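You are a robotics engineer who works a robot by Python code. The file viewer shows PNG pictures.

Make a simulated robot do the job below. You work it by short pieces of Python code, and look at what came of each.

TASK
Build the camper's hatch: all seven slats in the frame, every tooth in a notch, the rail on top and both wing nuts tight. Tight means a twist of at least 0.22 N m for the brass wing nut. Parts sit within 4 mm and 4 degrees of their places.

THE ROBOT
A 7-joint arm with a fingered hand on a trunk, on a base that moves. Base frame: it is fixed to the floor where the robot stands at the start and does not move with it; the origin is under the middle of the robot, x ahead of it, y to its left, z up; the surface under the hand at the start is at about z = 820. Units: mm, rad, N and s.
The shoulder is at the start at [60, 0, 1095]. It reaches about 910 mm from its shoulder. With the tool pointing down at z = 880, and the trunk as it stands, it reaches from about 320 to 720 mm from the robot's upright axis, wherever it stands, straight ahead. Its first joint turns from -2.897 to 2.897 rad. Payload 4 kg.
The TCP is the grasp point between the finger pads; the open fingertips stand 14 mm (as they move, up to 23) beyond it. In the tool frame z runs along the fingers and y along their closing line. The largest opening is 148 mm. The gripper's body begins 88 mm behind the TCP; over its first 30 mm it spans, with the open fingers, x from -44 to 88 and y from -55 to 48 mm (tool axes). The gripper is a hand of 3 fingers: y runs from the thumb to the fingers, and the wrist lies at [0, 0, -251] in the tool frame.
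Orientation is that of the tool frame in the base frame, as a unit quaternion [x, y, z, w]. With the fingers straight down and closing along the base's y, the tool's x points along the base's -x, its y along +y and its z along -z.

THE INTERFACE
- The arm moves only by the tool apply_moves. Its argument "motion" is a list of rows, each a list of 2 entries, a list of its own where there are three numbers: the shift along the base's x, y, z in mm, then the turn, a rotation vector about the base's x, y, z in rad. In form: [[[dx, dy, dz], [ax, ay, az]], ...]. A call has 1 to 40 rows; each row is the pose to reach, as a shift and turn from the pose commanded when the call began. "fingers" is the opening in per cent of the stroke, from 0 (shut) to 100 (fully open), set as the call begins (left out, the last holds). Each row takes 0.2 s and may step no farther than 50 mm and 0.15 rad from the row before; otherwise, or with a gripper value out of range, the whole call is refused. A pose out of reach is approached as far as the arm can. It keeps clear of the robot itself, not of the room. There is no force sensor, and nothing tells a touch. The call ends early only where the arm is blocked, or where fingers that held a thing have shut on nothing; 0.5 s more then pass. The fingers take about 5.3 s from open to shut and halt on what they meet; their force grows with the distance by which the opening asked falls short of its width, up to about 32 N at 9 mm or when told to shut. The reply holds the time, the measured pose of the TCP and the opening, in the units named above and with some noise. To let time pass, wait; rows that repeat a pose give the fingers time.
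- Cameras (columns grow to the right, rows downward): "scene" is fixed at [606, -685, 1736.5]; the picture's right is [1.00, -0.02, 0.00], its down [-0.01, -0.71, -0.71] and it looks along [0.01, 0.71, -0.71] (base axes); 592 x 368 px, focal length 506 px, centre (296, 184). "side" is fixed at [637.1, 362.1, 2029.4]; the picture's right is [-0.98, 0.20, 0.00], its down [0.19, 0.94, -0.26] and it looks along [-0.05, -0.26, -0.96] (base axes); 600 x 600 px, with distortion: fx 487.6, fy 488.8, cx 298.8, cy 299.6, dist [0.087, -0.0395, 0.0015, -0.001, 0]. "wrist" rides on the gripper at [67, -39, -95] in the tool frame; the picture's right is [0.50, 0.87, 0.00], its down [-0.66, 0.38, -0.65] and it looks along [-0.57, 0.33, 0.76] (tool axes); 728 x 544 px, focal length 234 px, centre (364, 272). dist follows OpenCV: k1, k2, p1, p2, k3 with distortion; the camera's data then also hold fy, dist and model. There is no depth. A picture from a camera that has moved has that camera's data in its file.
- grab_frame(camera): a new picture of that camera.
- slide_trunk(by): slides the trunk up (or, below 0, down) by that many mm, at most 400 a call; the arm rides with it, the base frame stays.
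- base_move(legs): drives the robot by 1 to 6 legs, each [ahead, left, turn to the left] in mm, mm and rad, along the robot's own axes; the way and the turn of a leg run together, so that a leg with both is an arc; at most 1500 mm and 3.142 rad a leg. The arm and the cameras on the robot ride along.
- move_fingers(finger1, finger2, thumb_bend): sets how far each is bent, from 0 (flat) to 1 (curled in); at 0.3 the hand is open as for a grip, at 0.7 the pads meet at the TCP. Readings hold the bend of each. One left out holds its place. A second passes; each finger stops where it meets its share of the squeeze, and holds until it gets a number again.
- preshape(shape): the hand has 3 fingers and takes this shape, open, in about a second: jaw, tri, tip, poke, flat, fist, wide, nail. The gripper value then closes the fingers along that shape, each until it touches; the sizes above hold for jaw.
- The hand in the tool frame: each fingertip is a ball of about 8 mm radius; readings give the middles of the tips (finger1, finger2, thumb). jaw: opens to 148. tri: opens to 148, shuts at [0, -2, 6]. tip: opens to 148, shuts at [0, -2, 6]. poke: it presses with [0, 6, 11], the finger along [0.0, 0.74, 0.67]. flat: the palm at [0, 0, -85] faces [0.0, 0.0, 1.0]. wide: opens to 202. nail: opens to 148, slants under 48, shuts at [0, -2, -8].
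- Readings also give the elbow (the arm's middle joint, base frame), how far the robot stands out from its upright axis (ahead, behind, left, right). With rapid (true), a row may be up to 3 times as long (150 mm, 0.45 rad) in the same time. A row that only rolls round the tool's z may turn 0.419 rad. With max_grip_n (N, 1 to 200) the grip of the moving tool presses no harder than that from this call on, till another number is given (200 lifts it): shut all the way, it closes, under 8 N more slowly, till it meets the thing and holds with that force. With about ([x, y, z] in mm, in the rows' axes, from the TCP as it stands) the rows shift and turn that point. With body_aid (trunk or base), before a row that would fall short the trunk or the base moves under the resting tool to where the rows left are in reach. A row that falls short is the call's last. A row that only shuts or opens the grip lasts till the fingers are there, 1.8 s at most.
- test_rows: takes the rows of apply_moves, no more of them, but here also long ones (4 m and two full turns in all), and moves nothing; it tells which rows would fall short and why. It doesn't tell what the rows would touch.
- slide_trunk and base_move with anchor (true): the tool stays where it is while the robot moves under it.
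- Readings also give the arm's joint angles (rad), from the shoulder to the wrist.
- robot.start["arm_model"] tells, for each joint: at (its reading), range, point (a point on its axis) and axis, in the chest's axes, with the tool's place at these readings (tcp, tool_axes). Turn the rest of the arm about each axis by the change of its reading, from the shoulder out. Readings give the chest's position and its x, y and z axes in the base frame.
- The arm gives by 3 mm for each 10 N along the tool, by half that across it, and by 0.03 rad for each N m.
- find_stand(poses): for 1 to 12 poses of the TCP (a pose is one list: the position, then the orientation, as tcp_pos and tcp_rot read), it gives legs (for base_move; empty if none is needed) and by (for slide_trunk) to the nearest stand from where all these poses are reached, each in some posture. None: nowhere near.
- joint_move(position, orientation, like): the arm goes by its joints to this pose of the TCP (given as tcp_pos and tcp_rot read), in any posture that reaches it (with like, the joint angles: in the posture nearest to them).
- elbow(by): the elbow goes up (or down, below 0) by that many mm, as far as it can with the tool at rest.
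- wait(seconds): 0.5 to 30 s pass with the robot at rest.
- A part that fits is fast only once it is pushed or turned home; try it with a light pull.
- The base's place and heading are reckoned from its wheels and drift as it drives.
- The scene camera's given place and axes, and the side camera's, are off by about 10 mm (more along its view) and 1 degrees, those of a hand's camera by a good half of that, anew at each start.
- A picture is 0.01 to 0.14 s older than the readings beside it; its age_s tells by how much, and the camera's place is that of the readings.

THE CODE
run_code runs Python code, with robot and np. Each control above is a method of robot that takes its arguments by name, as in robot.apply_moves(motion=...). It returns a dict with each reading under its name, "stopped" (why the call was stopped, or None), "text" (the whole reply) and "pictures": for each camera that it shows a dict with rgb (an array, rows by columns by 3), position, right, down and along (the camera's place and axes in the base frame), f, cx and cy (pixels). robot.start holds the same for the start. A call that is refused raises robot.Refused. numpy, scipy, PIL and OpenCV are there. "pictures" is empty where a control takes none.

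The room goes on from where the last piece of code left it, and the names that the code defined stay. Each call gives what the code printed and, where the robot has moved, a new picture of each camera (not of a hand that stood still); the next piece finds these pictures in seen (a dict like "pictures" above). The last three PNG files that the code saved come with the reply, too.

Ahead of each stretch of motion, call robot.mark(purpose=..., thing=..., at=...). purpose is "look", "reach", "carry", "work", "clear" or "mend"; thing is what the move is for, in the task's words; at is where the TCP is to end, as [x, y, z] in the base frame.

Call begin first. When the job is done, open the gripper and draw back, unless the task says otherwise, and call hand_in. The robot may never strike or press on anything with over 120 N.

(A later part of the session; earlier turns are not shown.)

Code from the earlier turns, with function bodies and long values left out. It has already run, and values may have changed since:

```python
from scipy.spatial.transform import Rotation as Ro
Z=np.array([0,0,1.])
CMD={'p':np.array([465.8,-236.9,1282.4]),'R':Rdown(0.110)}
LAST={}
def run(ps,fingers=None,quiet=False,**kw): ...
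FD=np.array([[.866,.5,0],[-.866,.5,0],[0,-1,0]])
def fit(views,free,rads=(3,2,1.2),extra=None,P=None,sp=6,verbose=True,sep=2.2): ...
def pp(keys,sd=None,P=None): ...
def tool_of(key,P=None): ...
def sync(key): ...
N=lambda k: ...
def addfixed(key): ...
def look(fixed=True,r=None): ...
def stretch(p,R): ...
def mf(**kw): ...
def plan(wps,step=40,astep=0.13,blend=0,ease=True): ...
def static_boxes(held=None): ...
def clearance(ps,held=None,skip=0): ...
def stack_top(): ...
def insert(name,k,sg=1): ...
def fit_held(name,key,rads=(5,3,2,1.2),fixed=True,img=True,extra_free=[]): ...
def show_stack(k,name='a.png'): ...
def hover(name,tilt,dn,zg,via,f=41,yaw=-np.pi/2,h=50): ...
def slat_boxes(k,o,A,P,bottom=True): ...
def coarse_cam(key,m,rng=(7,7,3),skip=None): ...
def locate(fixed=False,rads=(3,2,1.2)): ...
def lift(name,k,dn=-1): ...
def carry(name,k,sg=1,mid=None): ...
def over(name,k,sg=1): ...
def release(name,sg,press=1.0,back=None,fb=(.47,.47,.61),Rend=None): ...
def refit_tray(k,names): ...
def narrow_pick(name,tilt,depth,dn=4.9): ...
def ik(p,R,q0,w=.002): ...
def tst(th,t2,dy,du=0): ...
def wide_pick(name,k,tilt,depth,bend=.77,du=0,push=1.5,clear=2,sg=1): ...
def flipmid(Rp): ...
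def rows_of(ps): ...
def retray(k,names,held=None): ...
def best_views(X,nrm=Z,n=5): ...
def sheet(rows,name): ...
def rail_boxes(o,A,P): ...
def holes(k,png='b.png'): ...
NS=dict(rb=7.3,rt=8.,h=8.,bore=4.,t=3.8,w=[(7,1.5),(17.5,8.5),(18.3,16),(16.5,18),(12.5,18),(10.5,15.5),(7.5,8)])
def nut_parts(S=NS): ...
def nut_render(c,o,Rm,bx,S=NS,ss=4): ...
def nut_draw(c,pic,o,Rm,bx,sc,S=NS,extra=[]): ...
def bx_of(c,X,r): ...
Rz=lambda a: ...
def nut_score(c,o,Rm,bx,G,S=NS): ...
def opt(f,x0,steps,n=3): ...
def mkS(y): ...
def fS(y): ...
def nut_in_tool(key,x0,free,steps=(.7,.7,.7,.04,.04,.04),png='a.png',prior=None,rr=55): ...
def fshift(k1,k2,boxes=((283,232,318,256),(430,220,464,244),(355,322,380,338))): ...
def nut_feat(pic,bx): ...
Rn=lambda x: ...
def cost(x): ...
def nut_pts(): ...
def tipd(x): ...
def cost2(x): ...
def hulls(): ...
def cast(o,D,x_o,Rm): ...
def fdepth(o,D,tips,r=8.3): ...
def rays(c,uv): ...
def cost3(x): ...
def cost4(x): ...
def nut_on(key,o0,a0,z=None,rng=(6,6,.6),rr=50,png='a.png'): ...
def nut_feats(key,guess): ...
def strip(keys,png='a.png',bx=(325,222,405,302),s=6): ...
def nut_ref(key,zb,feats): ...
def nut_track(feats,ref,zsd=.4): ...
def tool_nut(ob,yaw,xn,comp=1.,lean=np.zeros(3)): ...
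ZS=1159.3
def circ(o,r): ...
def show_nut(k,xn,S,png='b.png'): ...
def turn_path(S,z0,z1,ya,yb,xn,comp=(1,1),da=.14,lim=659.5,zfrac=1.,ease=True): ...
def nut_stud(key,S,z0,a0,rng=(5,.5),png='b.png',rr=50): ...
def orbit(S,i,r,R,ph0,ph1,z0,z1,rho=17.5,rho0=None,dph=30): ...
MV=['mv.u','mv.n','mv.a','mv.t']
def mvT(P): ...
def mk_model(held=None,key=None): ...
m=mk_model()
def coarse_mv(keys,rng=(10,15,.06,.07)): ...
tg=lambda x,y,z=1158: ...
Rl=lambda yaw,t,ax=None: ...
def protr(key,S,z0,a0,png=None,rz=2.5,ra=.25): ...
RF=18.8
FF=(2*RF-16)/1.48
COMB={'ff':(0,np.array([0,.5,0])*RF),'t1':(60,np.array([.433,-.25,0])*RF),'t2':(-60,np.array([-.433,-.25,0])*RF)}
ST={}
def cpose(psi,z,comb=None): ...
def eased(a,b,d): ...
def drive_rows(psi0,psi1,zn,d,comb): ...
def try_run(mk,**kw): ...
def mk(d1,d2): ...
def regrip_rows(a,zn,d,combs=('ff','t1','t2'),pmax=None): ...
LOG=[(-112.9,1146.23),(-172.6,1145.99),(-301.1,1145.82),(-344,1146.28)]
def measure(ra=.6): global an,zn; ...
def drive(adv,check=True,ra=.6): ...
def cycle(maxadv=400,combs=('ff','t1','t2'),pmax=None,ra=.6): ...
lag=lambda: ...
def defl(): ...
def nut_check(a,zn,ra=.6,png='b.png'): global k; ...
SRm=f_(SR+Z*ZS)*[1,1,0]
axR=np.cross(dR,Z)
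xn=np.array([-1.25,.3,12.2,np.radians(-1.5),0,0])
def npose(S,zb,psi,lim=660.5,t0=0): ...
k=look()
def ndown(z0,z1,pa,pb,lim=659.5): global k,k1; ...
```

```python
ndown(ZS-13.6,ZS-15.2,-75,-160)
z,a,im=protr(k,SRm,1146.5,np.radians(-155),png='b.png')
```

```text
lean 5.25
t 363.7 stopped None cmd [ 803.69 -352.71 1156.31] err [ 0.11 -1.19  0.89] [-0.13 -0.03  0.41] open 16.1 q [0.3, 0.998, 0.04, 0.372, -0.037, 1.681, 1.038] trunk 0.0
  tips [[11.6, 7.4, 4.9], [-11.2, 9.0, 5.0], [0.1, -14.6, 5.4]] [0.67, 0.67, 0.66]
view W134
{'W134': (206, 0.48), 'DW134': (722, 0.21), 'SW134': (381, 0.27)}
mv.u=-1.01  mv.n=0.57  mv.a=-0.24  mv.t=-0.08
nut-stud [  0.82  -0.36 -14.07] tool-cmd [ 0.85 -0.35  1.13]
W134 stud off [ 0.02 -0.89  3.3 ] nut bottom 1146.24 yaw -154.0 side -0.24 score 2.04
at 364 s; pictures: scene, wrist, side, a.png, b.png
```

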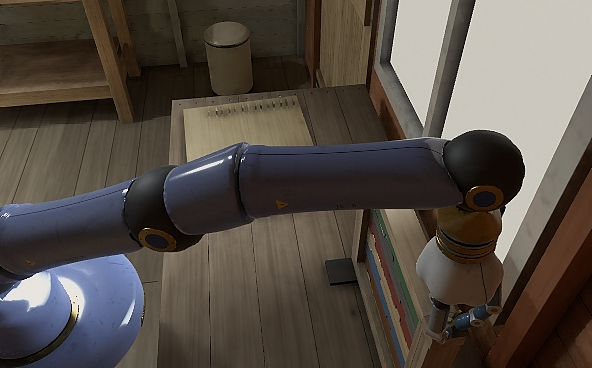

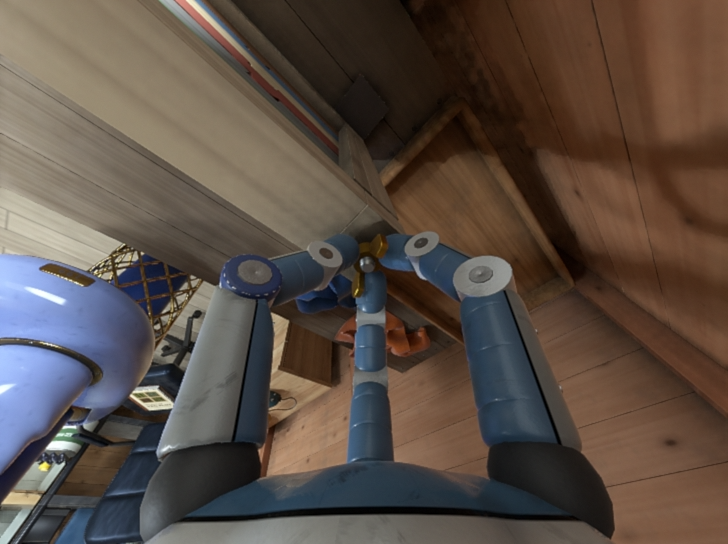

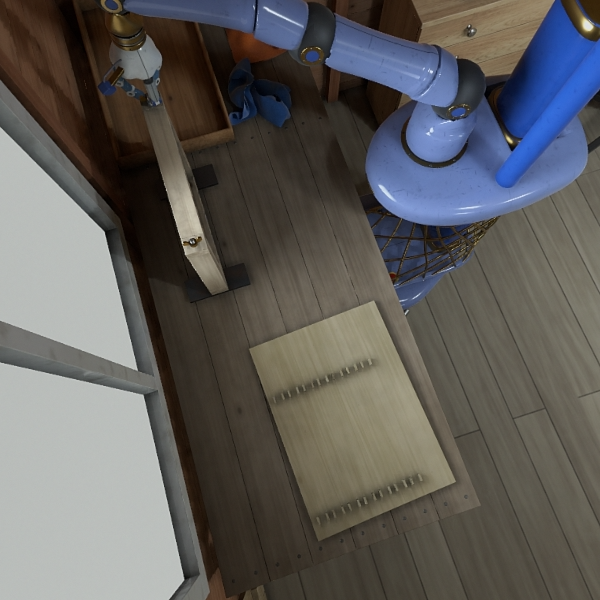

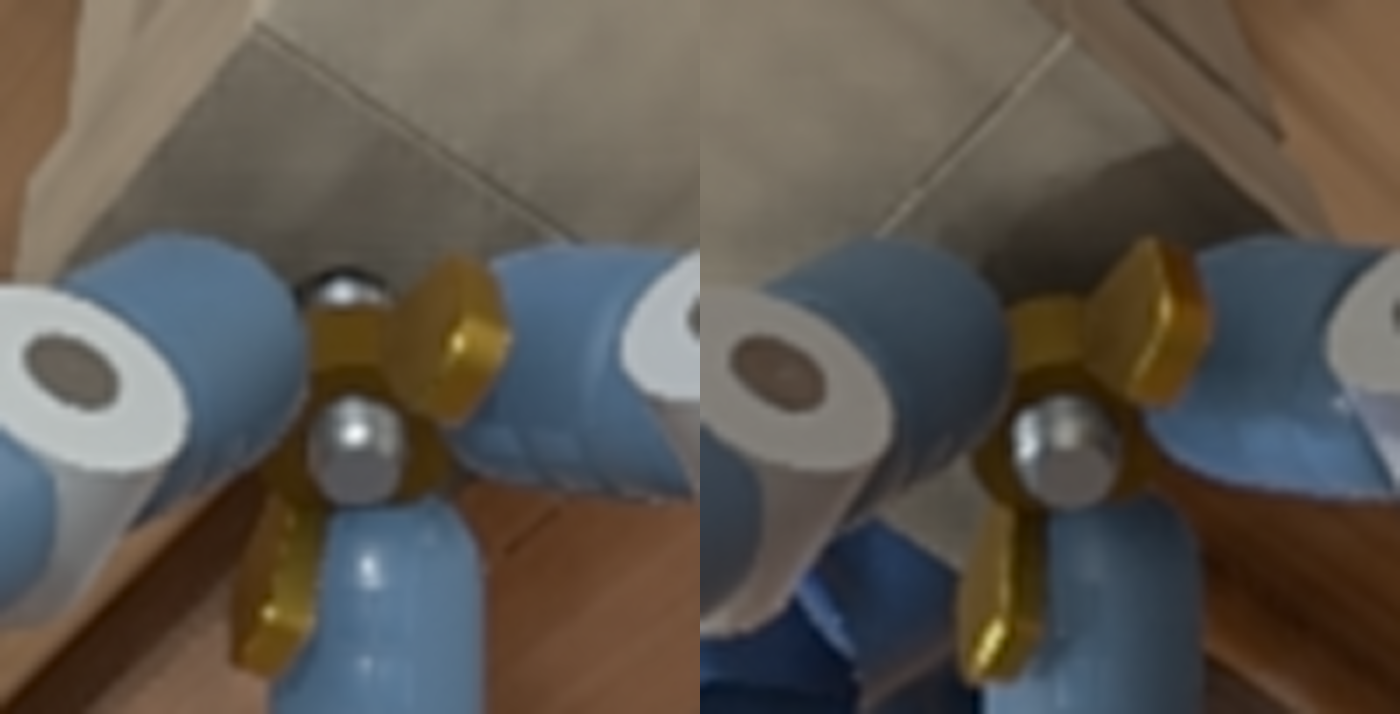

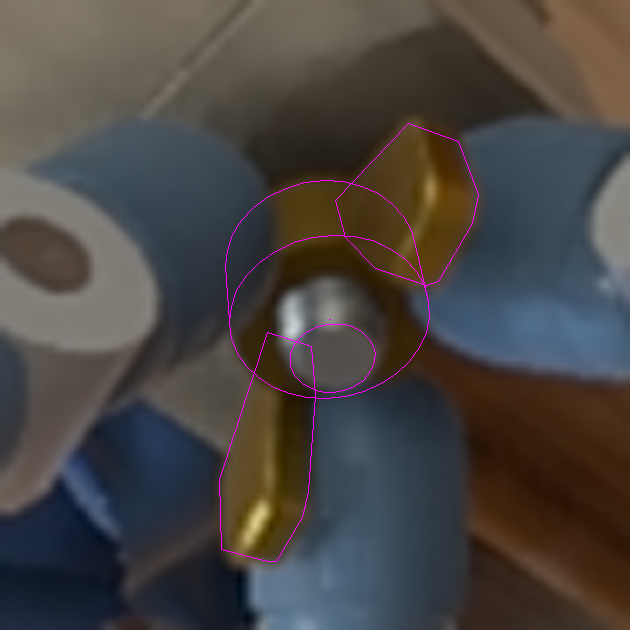

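```python
ndown(ZS-15.2,ZS-15.4,-160,-248)
z,a,im=protr(k,SRm,1146,np.radians(-242),png='b.png')
```

```text
lean 5.2
t 366.5 stopped None cmd [ 803.31 -353.75 1156.09] err [-1.61 -0.65  0.91] [-0.21  0.35  0.19] open 16.2 q [0.271, 1.021, -0.12, 0.332, 0.099, 1.705, 2.552] trunk 0.0
  tips [[10.9, 8.5, 4.4], [-11.4, 7.8, 5.5], [0.3, -14.6, 5.5]] [0.67, 0.67, 0.65]
view W135
{'W135': (406, 0.35), 'DW135': (720, 0.2), 'SW135': (369, 0.28)}
mv.u=-1.06  mv.n=0.51  mv.a=-0.27  mv.t=-0.06
nut-stud [  0.35  -0.05 -15.03] tool-cmd [0.44 0.01 0.37]
W135 stud off [-0.12  0.16  3.3 ] nut bottom 1145.03 yaw -242.4 side -0.58 score 2.0
at 367 s; pictures: scene, wrist, side, a.png, b.png
```

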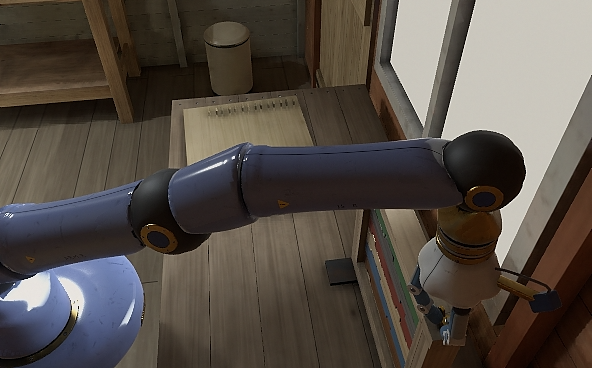

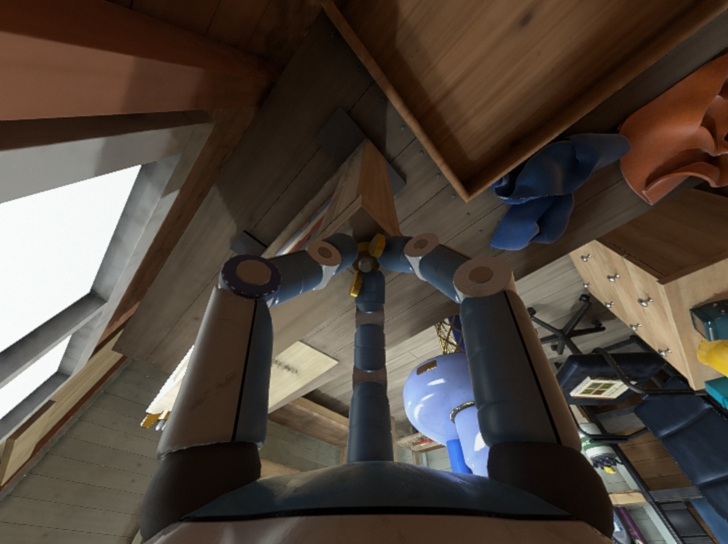

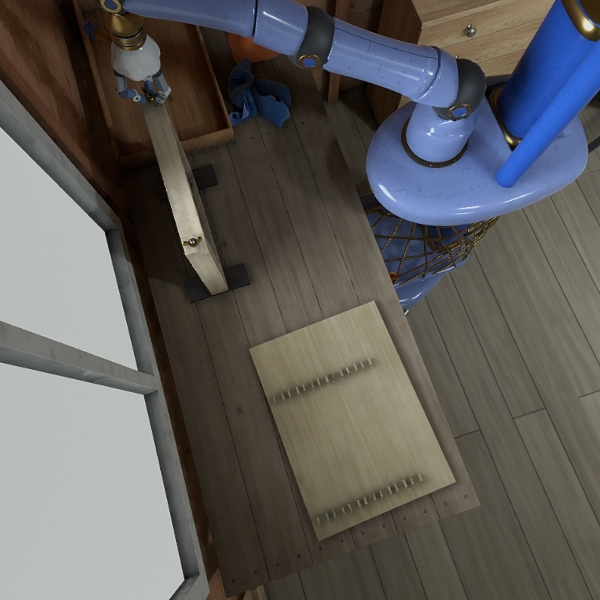

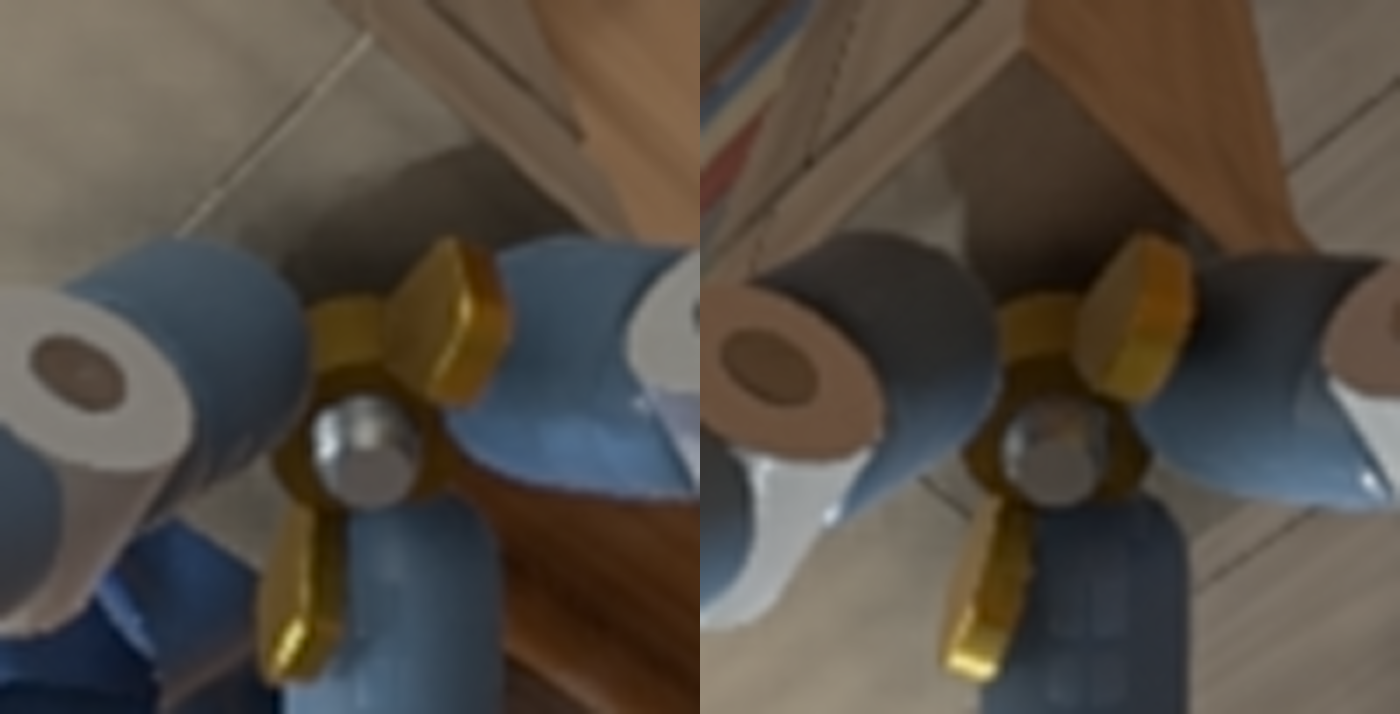

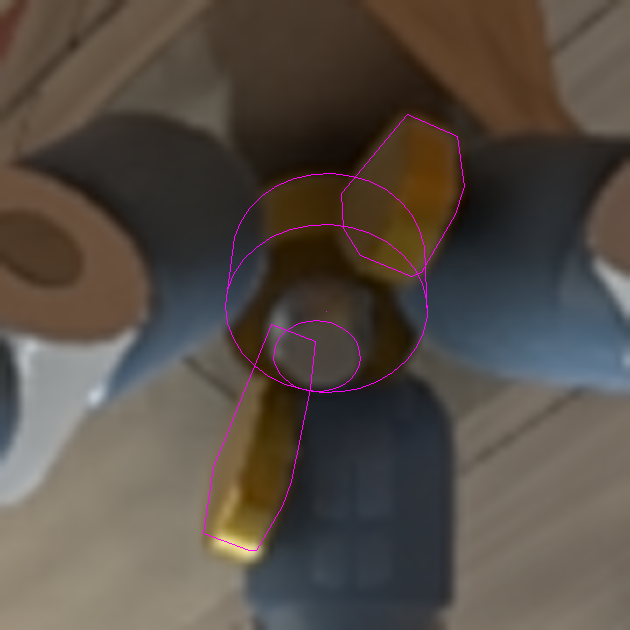

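```python
an,zn=-242.4,1145.7
LOGL=list(LOG); LOG=[(an,zn)]
ST.update(S=SRm+np.r_[0,0.0,0],ax=axR,psi=-248.,comb='ff',pmax=54,pmin=-252,zn=zn,rates=[(23,8.4)],off=0.)
def minlean(z):
    for t in np.arange(4,13,.1):
        ST['lean']=t
        if max(stretch(*cpose(y,z,'ff')) for y in range(0,360,10))<=660: return round(t,1)
for h in (1141.4,1143.5,1145.7):
    print(h,minlean(h+12),minlean(h+31))
def cposeL(psi,z,comb,lean):
    R=Rl(psi,lean,ST['ax']); return ST['S']+Z*z-R.apply(COMB[comb][1]+Z*6),R
def regrip_rows(a,zn,d,combs=('ff','t1','t2'),pmax=None):
    pmax=ST['pmax'] if pmax is None else pmax
    psi,comb=max((pmax-(pmax-(a+55+COMB[c][0]))%180,c) for c in combs); zu=zn+31
    for tu in np.arange(ST['lean'],13,.1):
        if stretch(*cposeL(psi,zu,comb,tu))<=659.5: break
    t0=ST.get('lean0',ST['lean']); p0=CMD['p']; pu=cposeL(psi,zu,comb,tu)[0]; y0=ST['psi']
    ps=[]
    for s,dy in ((.45,4),(.9,6)):
        t=t0+(tu-t0)*s
        while stretch(p0+Z*(pu[2]-p0[2])*s,Rl(y0+dy,t,ST['ax']))>660: t+=.1
        ps.append((p0+Z*(pu[2]-p0[2])*s,Rl(y0+dy,t,ST['ax'])))
    ps+=[(pu,Rl(y0+10,tu,ST['ax']))]+[(pu,Rl(y,tu,ST['ax'])) for y in eased(y0+10,psi,d)[0]]
    ps+=[cposeL(psi,zn+h,comb,ST['lean']+(tu-ST['lean'])*(h-13)/18) for h in (27,20,13)]
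    print('lean up',round(tu,1))
    return ps,psi,comb
ST['lean']=minlean(zn+12.5); ST['lean0']=5.2
ps,psi,comb=regrip_rows(an,zn,23); print(psi,comb,ST['lean'],len(ps))
# clearance of tips to the nut's wings along the way
def wing_clear(ps,a,zn,sub=6):
    w=np.array([(r,z) for r in np.linspace(7,18.8,13) for z in np.linspace(2,18,17) if z>=1.8+(r-7)*.58 and z<=8+(r-7.5)*2.75+1.4])
    d=np.array([np.cos(np.radians(a)),np.sin(np.radians(a)),0]); P=np.vstack([ST['S']+s*d*w[:,:1]+Z*(zn+w[:,1:]) for s in (1,-1)])
    out=[]; pr=(CMD['p'],CMD['R'])
    for q in ps:
        mn=99
        for s in np.linspace(0,1,sub)[1:]:
            p=pr[0]+(q[0]-pr[0])*s; R=Ro.from_rotvec((q[1]*pr[1].inv()).as_rotvec()*s)*pr[1]
            T=p+R.apply(FD*RF+Z*6); mn=min(mn,np.linalg.norm(T[:,None]-P[None],axis=2).min()-6.3-1.6)
        out.append(round(mn,1)); pr=q
    return out
print(wing_clear(ps,an,zn)); print([round(stretch(*q),1) for q in ps])
print(robot.test_rows(motion=rows_of(ps))['text'])
print(Rz(0.3), NS)
```

```text
1141.4 7.6 9.4
1143.5 7.8 9.6
1145.7 8.0 9.8
lean up 8.1
52.599999999999994 t1 8.1 20
[np.float64(0.7), np.float64(1.4), np.float64(3.8), np.float64(4.5), np.float64(5.7), np.float64(8.3), np.float64(8.0), np.float64(5.0), np.float64(4.4), np.float64(4.9), np.float64(7.5), np.float64(9.3), np.float64(5.9), np.float64(4.4), np.float64(4.4), np.float64(6.5), np.float64(8.6), np.float64(7.0), np.float64(5.4), np.float64(5.3)]
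[np.float64(658.9), np.float64(658.3), np.float64(657.6), np.float64(657.6), np.float64(657.6), np.float64(657.6), np.float64(657.6), np.float64(657.6), np.float64(657.6), np.float64(657.6), np.float64(657.6), np.float64(657.6), np.float64(657.6), np.float64(657.6), np.float64(657.6), np.float64(657.6), np.float64(657.6), np.float64(655.9), np.float64(653.1), np.float64(650.3)]
every row is in reach
fingertips at the last pose, as now bent (base frame): [[792.0, -348.0, 1157.0], [806.0, -331.0, 1159.0], [817.0, -353.0, 1161.0]]
[[ 0.96 -0.3   0.  ]
 [ 0.3   0.96  0.  ]
 [ 0.    0.    1.  ]] {'rb': 7.7, 'rt': 8.0, 'h': 8.0, 'bore': 3.8, 't': 4.1, 'w': [(7, 1.8), (18, 8.7), (18.7, 16.2), (17.2, 17.4), (12.1, 17.4), (10.6, 16.2), (7.5, 8)]}
at 367 s; pictures: scene, wrist, side
```

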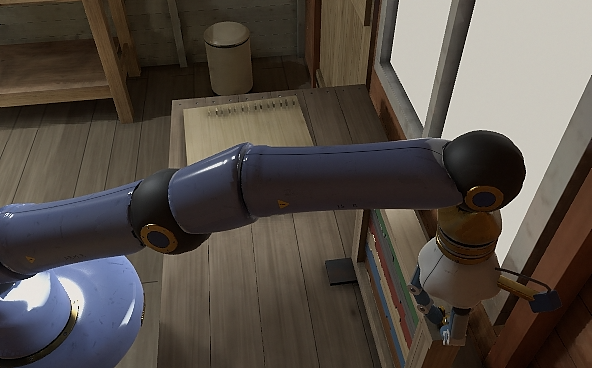

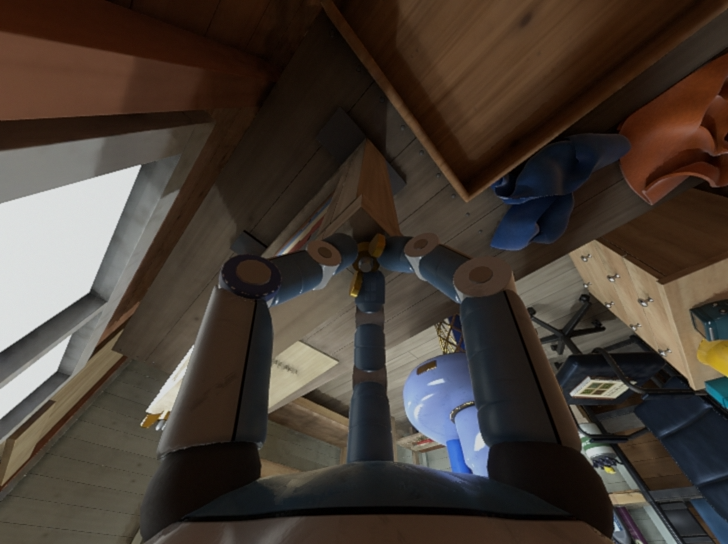

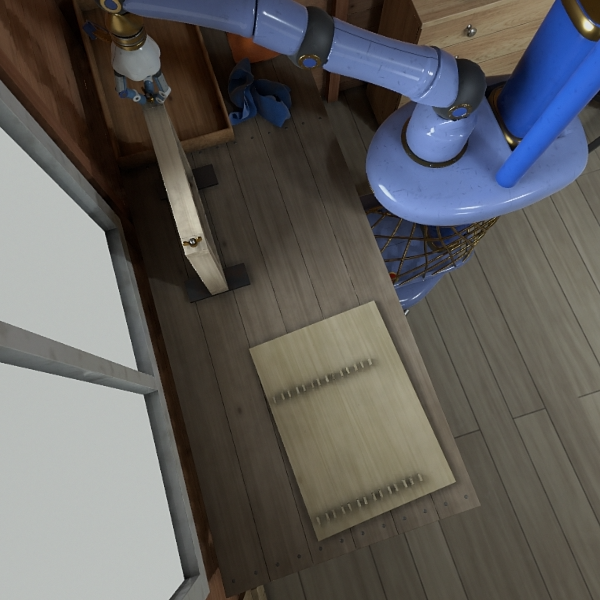

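```python
robot.mark(purpose='work',thing='wing nut',at=[float(v) for v in ps[-1][0]])
run([(CMD['p'].copy(),CMD['R'])],fingers=FF)
ps,psi,comb=regrip_rows(an,zn,23)
r=run(ps,max_grip_n=30); ST.pop('lean0'); ST.update(psi=psi,comb=comb)
k=look(); addfixed(k); sd,Ms=fit({k:m,'S'+k:m,'D'+k:m},MV+N(k),rads=(3,2,1.2),sp=4,verbose=False); pp(MV)
p,R=tool_of(k); print('tool-cmd',p-CMD['p'],np.degrees((Ro.from_matrix(R)*CMD['R'].inv()).as_rotvec()))
z,a,im=protr(k,SRm,1146,np.radians(an),png='a.png'); nut_stud(k,SRm,1146,np.radians(an),rng=(3,.4)); print(defl())
```

```text
t 367.6 stopped None cmd [ 803.31 -353.75 1156.09] err [ 1.49  1.25 -0.39] [-0.22  0.36  0.51] open 20.5 q [0.271, 1.021, -0.119, 0.332, 0.099, 1.703, 2.548] trunk 0.0
  tips [[12.7, 9.0, 4.7], [-13.2, 9.8, 4.5], [-0.4, -17.3, 6.1]] [0.66, 0.66, 0.65]
lean up 8.1
t 372.7 stopped None cmd [ 804.44 -343.76 1164.57] err [ 0.86 -0.14 -1.27] [0.28 0.23 0.39] open 21.3 q [0.421, 0.916, 0.492, 0.569, -0.403, 1.573, -2.548] trunk 0.0
  tips [[16.0, 8.1, 5.1], [-16.5, 10.3, 6.2], [-0.1, -18.7, 6.0]] [0.64, 0.64, 0.64]
view W136
mv.u=-0.65  mv.n=0.63  mv.a=-0.20  mv.t=-0.06
tool-cmd [ 1.92 -0.65 -1.4 ] [0.18 0.25 0.4 ]
W136 stud off [0.24 0.16 3.08] nut bottom 1146.28 yaw -242.3 side -0.1 score 2.18
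W136 nut bottom z 1147.17 yaw -241.9 off [ 0.04 -0.51] score 1.437
[[-0.28 -1.3  -0.9 ]
 [-0.22  0.9   0.2 ]
 [-0.1   0.1   0.  ]]
at 373 s; pictures: scene, wrist, side, a.png, b.png
```

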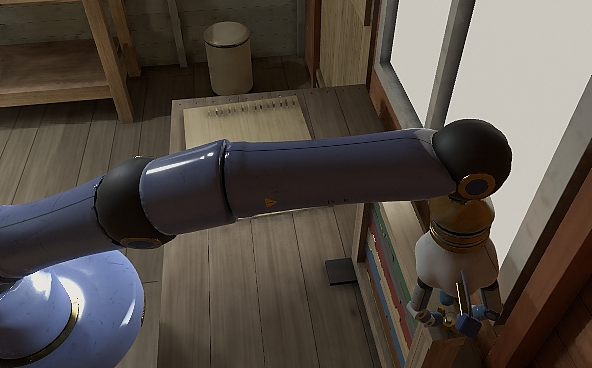

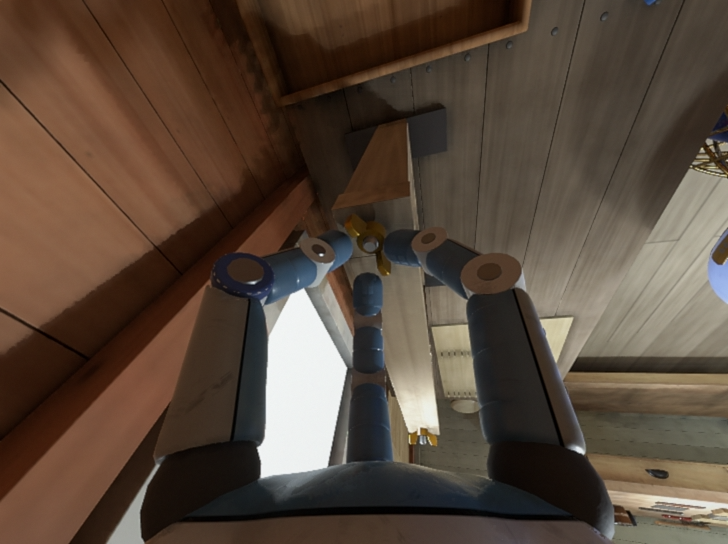

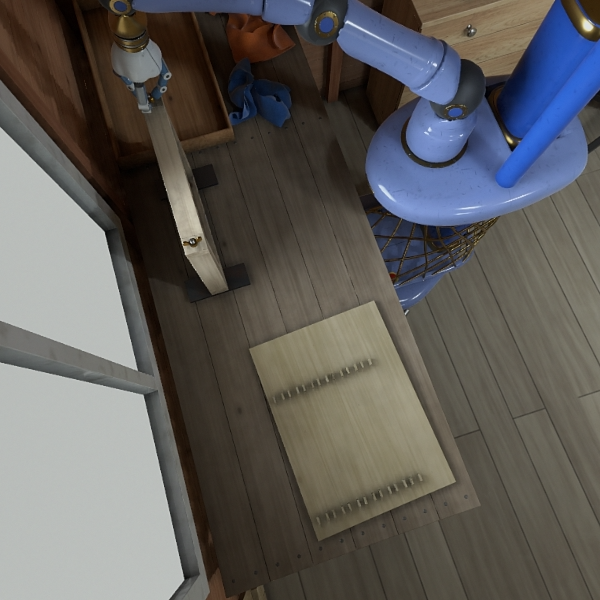

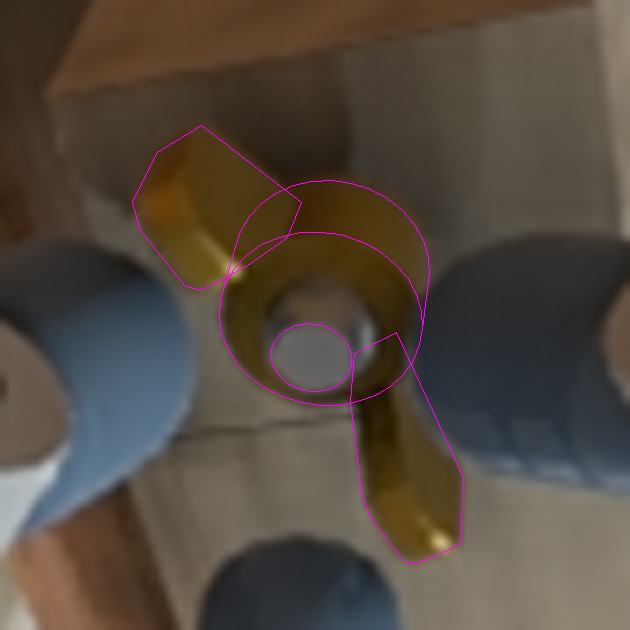

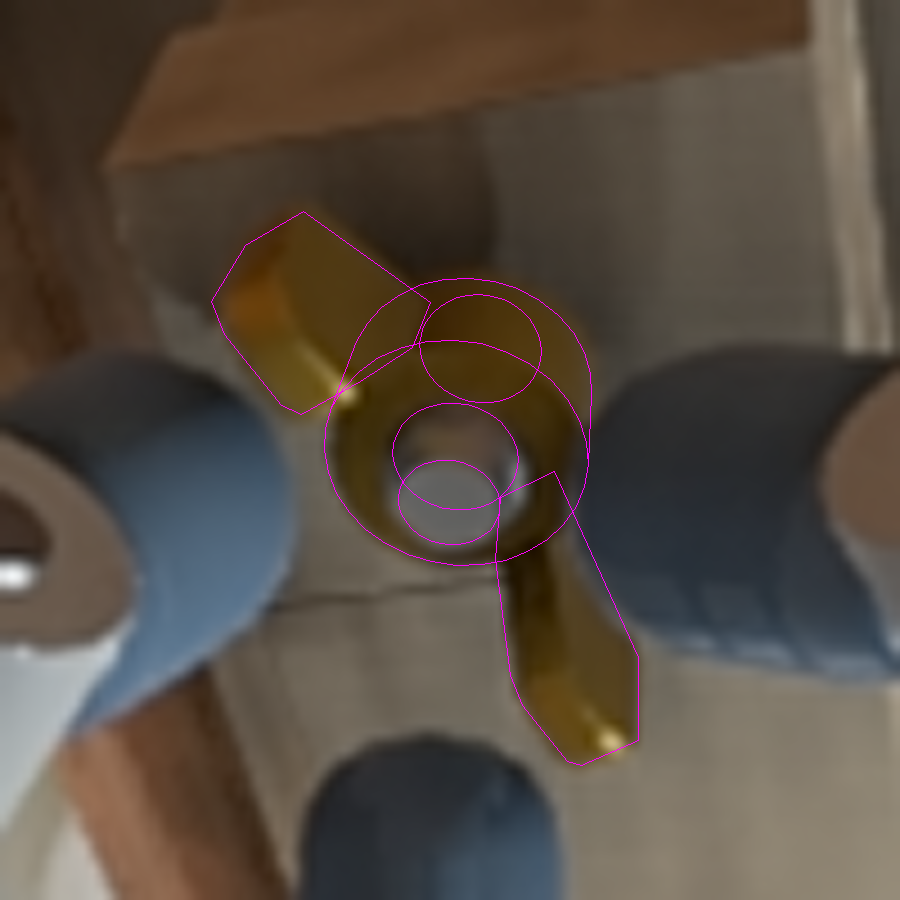

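```python
CMD['p']=CMD['p']+np.array([1.2,-.4,-.8])
ST['zn']=1146.0; LOG=[(-242.3,1146.2)]
adv=ST['psi']-ST['pmin']; ST['adv']=adv-20.5
robot.mark(purpose='work',thing='wing nut',at=[float(v) for v in cpose(ST['pmin'],1157)[0]])
drive(adv); print(LOG,defl())
z,a,im=protr(k,SRm,ST['zn'],np.radians(an),png='a.png')
```

```text
rate (23, 8.4) rows 38 stretch 659.1
t 380.8 stopped None cmd [ 796.32 -346.8  1161.75] err [ 0.88 -1.    1.15] [-0.08  0.17 -0.07] open 21.5 q [0.192, 0.826, -0.255, 0.707, 0.194, 1.485, 2.578] trunk 0.0
  tips [[16.1, 10.5, 6.6], [-16.5, 10.3, 6.2], [-0.7, -18.3, 4.3]] [0.64, 0.64, 0.64]
view W137
mv.u=-0.86  mv.n=0.61  mv.a=-0.21  mv.t=-0.08
tool-cmd [ 0.79 -0.37  0.21] [-0.09  0.12  0.06]
W137 nut bottom z 1145.76 yaw -527.8 off [ 0.06 -0.08] score 1.392
  lag -1.5
[(-242.3, 1146.2), (np.float64(-527.8), np.float64(1145.76))] [[-0.18  1.1   0.6 ]
 [-0.22  0.9   0.2 ]
 [-0.7   0.5  -1.7 ]]
W137 stud off [-0.55  0.06  3.3 ] nut bottom 1144.91 yaw -527.4 side 0.32 score 2.08
at 381 s; pictures: scene, wrist, side, b.png, a.png
```

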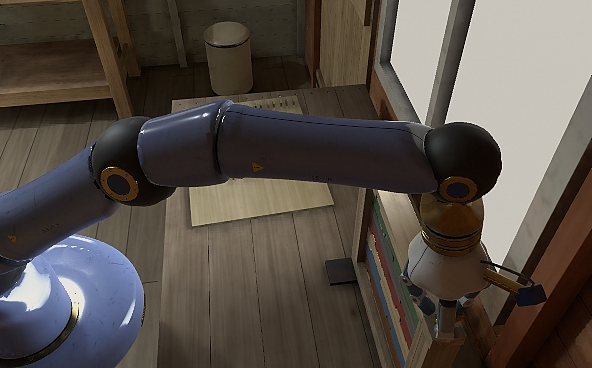

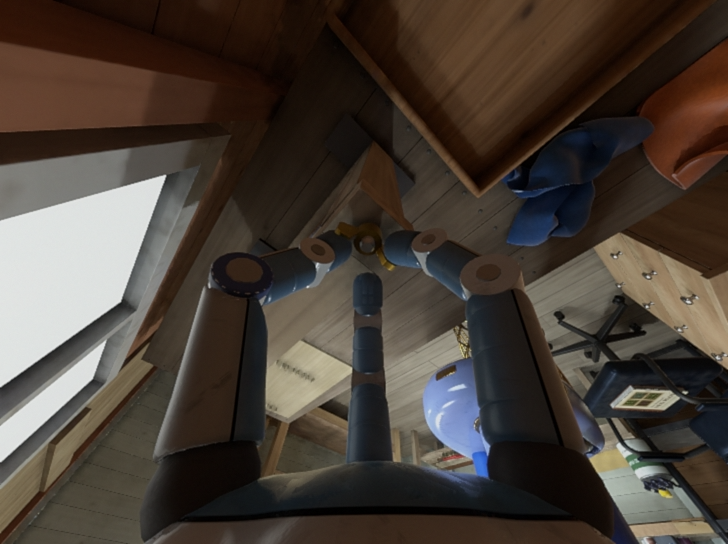

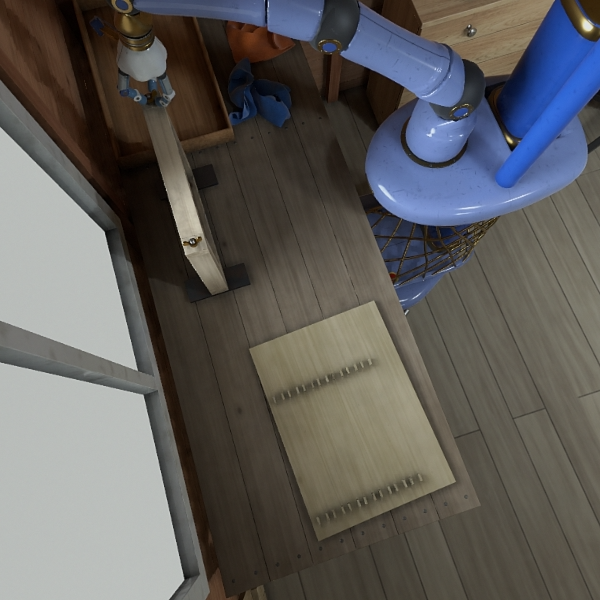

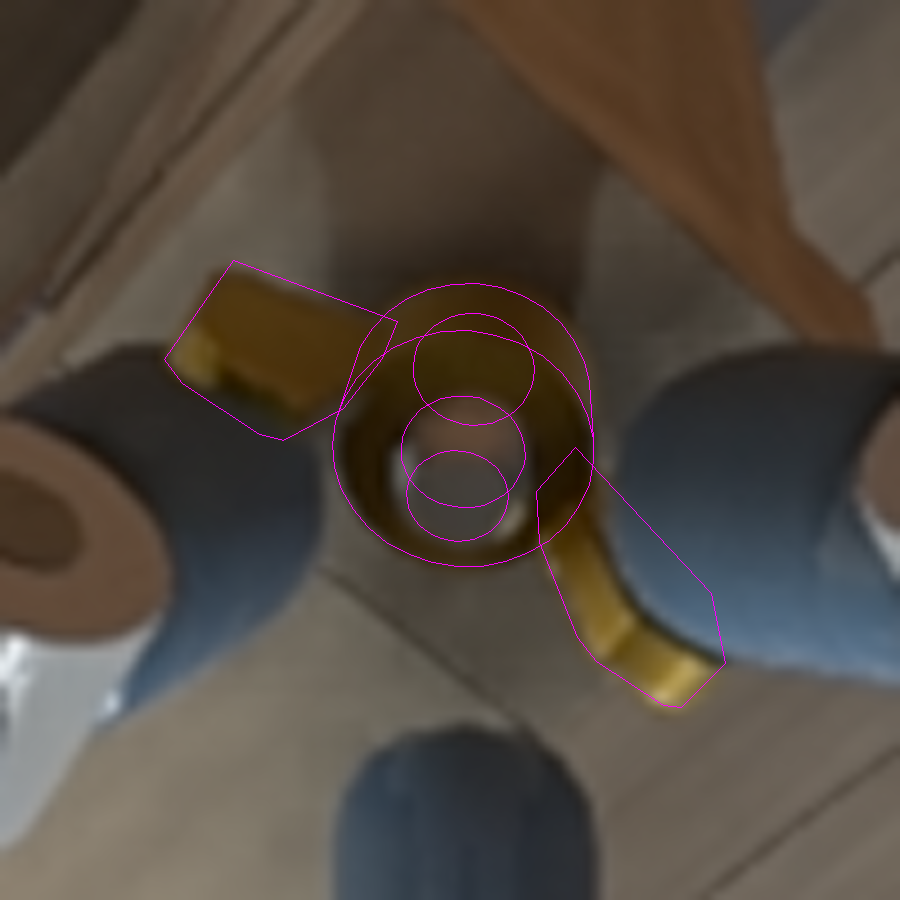

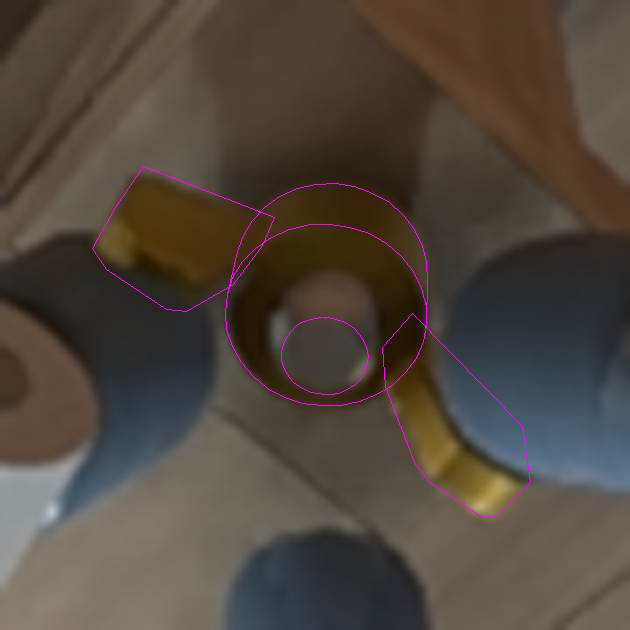

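```python
ST['lean']=7.9
for i in range(2):
    ps,psi,comb=regrip_rows(an,ST['zn'],23); print(np.array(wing_clear(ps,an,ST['zn'])))
    robot.mark(purpose='work',thing='wing nut',at=[float(v) for v in cpose(ST['pmin'],ST['zn']+11.2,comb)[0]])
    cycle(); z,a,im=protr(k,SRm,ST['zn'],np.radians(an),png='a.png'); print('exp z',ST['zn'],'lag',lag(),defl().round(1).tolist())
    if abs(lag())>6: break
```

```text
lean up 7.9
[1.8 2.7 7.1 9.8 6.6 4.1 3.9 5.  7.5 7.7 4.6 3.9 4.3 6.8 9.5 8.  5.6 5.5]
lean up 7.9
psi 7.2 t2 adv 239
stretch 660.1
t 384.8 stopped None cmd [ 794.66 -349.45 1162.62] err [-0.46  1.05 -0.02] [0.28 0.12 0.31] open 19.8 q [0.447, 0.834, 0.424, 0.719, -0.321, 1.496, -1.765] trunk 0.0
  tips [[15.5, 9.5, 5.8], [-16.5, 10.3, 6.2], [-0.3, -19.0, 6.0]] [0.64, 0.64, 0.65]
t 391.6 stopped None cmd [ 801.29 -362.28 1161.95] err [-0.49  0.68 -0.45] [-0.16  0.13  0.18] open 20.9 q [0.241, 0.881, -0.209, 0.599, 0.168, 1.536, 2.576] trunk 0.0
  tips [[15.5, 9.5, 5.8], [-16.0, 10.4, 5.2], [-0.3, -19.0, 6.0]] [0.64, 0.64, 0.64]
view W138
mv.u=-1.04  mv.n=0.54  mv.a=-0.23  mv.t=-0.07
tool-cmd [0.58 0.34 0.29] [-0.19  0.2   0.02]
W138 nut bottom z 1143.39 yaw -764.5 off [ 0.08 -0.34] score 1.456
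  lag 1.8
W138 stud off [-0.3   0.08  3.3 ] nut bottom 1144.47 yaw -764.3 side 0.01 score 2.09
exp z 1144.1136118821655 lag 1.8057157657861351 [[-0.8, 0.1, -0.2], [0.3, 1.0, -0.8], [-0.3, -0.2, 0.0]]
lean up 8.6
[ 0.9  2.4  6.1  6.9 10.1  9.4  4.8  3.8  4.5  8.8 10.2  5.6  3.8  4.   7.1  7.1  5.5  5.4]
lean up 8.6
psi 10.5 ff adv 242
stretch 659.5
t 395.6 stopped None cmd [ 804.93 -362.32 1163.52] err [-1.23  0.92 -0.42] [ 0.05 -0.07  0.43] open 21.9 q [0.389, 0.902, 0.281, 0.56, -0.225, 1.557, -1.894] trunk 0.0
  tips [[15.5, 9.5, 5.8], [-15.0, 9.0, 6.2], [-0.3, -19.0, 6.0]] [0.64, 0.64, 0.64]
t 402.9 stopped None cmd [ 812.11 -350.16 1162.28] err [-0.41 -0.84  0.02] [-0.09  0.23  0.09] open 22.2 q [0.22, 0.972, -0.3, 0.426, 0.257, 1.625, 2.588] trunk 0.0
  tips [[15.5, 9.5, 5.8], [-15.0, 9.0, 6.2], [-0.3, -19.0, 6.0]] [0.65, 0.64, 0.64]
view W139
mv.u=-0.87  mv.n=0.60  mv.a=-0.21  mv.t=-0.08
tool-cmd [ 0.78 -0.17  0.7 ] [-0.12  0.27  0.17]
W139 nut bottom z 1144.01 yaw -1004.7 off [0.32 0.01] score 1.245
  lag 1.6
W139 stud off [-0.15  0.19  3.14] nut bottom 1143.95 yaw -1007.7 side -0.28 score 1.85
exp z 1143.2733142579787 lag 1.5595068157409058 [[-0.8, 0.1, -0.2], [1.3, -0.4, 0.2], [-0.3, -0.2, 0.0]]
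at 403 s; pictures: scene, wrist, side, b.png, a.png
```

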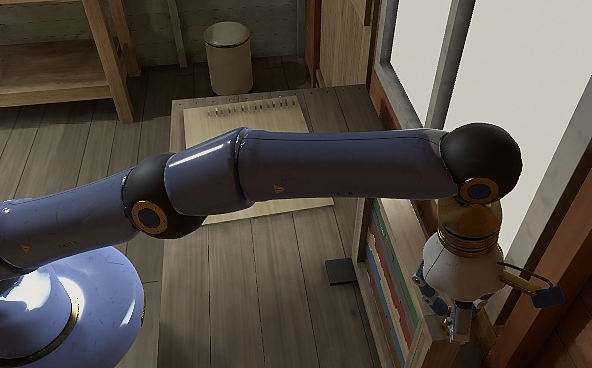

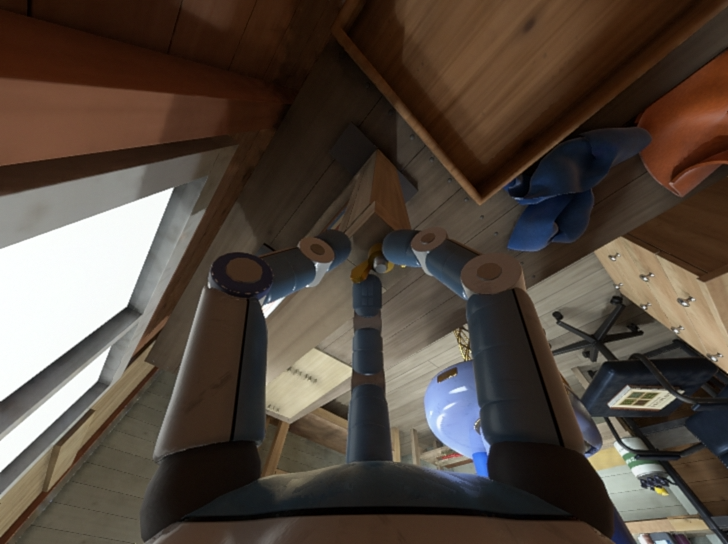

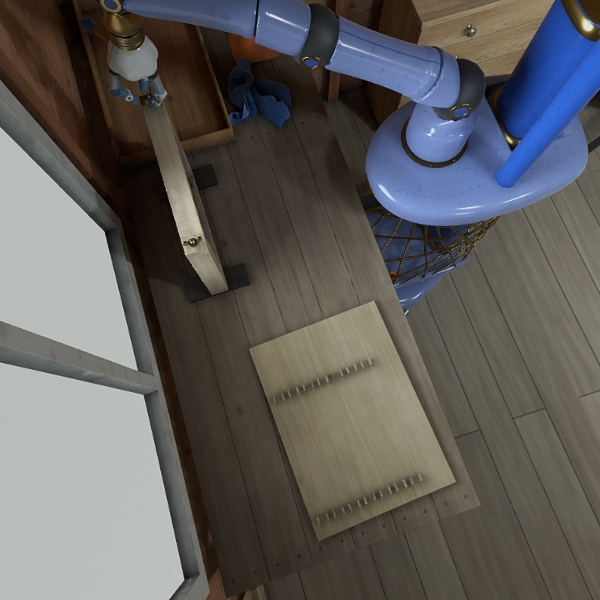

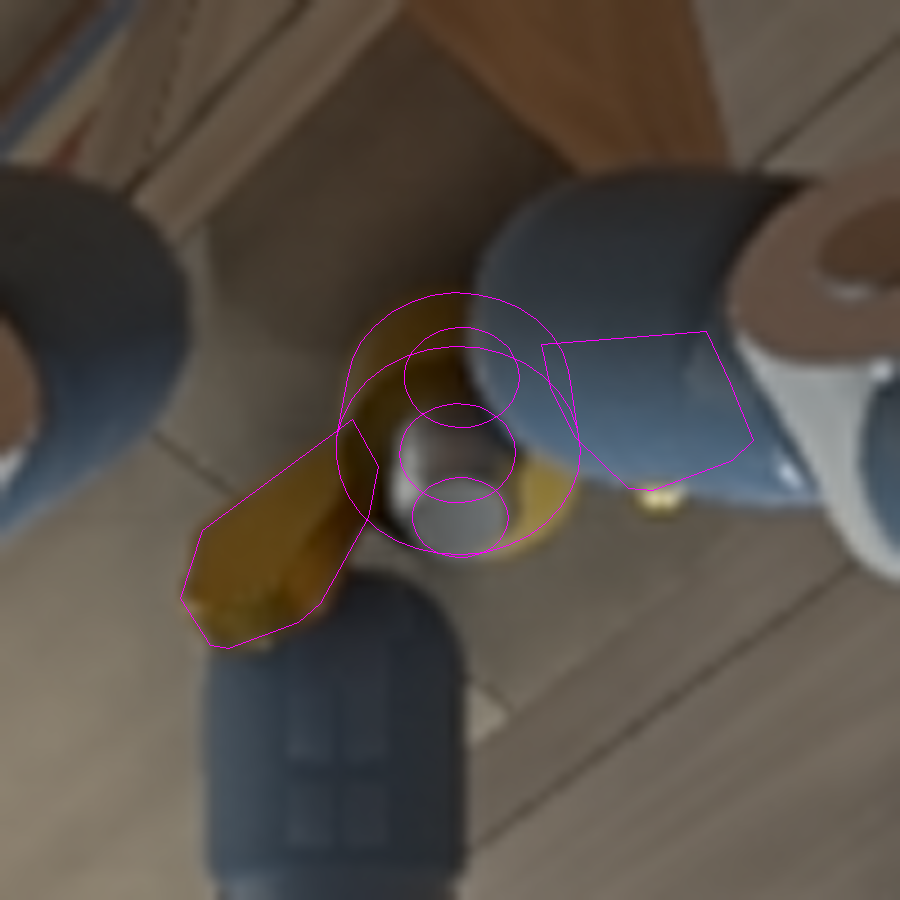

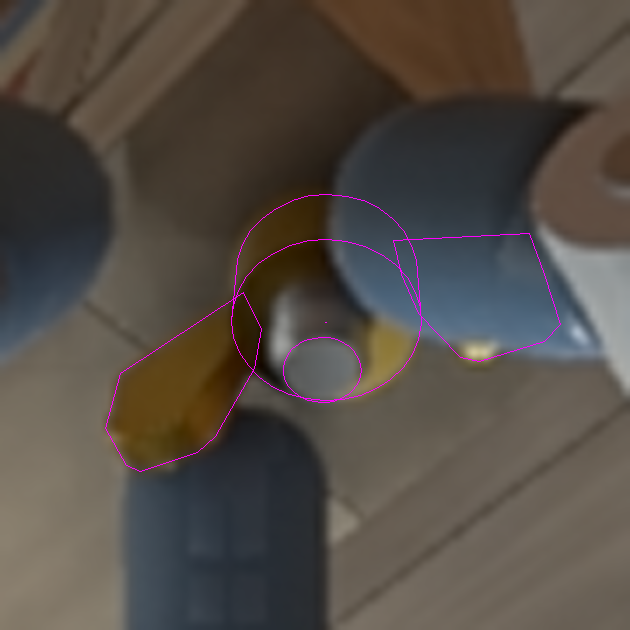

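```python
an=-1006.; ST['lean']=7.8
ps,psi,comb=regrip_rows(an,ST['zn'],23); print(np.array(wing_clear(ps,an,ST['zn'])))
robot.mark(purpose='work',thing='wing nut',at=[float(v) for v in cpose(ST['pmin'],ST['zn']+11.2,comb)[0]])
cycle(); z,a,im=protr(k,SRm,ST['zn'],np.radians(an),png='a.png'); print('exp z',ST['zn'],'lag',lag(),defl().round(1).tolist())
```

```text
lean up 9.1
[1.2 2.  6.2 9.  9.6 7.7 4.9 4.9 7.  9.3 8.4 5.3 4.9 6.1 9.  7.2 5.4 5.3]
lean up 9.1
psi 9.0 t1 adv 240
stretch 660.5
t 406.9 stopped None cmd [ 810.5  -347.16 1163.05] err [-1.1   0.26  0.75] [ 0.26 -0.01  0.45] open 22.9 q [0.333, 0.937, 0.199, 0.485, -0.162, 1.59, -1.866] trunk 0.0
  tips [[17.2, 9.8, 6.3], [-16.7, 9.1, 5.7], [-0.3, -19.0, 6.0]] [0.64, 0.64, 0.64]
t 413.9 stopped None cmd [ 796.34 -346.81 1159.22] err [-0.54 -1.09 -0.12] [-0.19  0.19 -0.15] open 22.5 q [0.133, 0.845, -0.415, 0.71, 0.316, 1.496, 2.538] trunk 0.0
  tips [[13.6, 8.4, 5.7], [-10.7, 5.2, 2.9], [-0.5, -14.2, 2.8]] [0.66, 0.7, 0.64]
view W140
mv.u=-0.93  mv.n=0.50  mv.a=-0.24  mv.t=-0.04
tool-cmd [ 0.02 -0.99  0.06] [-0.22  0.17 -0.18]
W140 nut bottom z 1143.24 yaw -1251.2 off [ 0.37 -0.21] score 1.219
  lag -4.9
W140 stud off [-0.7   0.29  3.3 ] nut bottom 1141.98 yaw -1251.9 side 0.34 score 1.69
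exp z 1142.4382448135343 lag -4.874285442997416 [[-2.7, -1.0, -0.3], [5.6, -4.2, -3.1], [-0.5, 4.6, -3.2]]
at 414 s; pictures: scene, wrist, side, b.png, a.png
```

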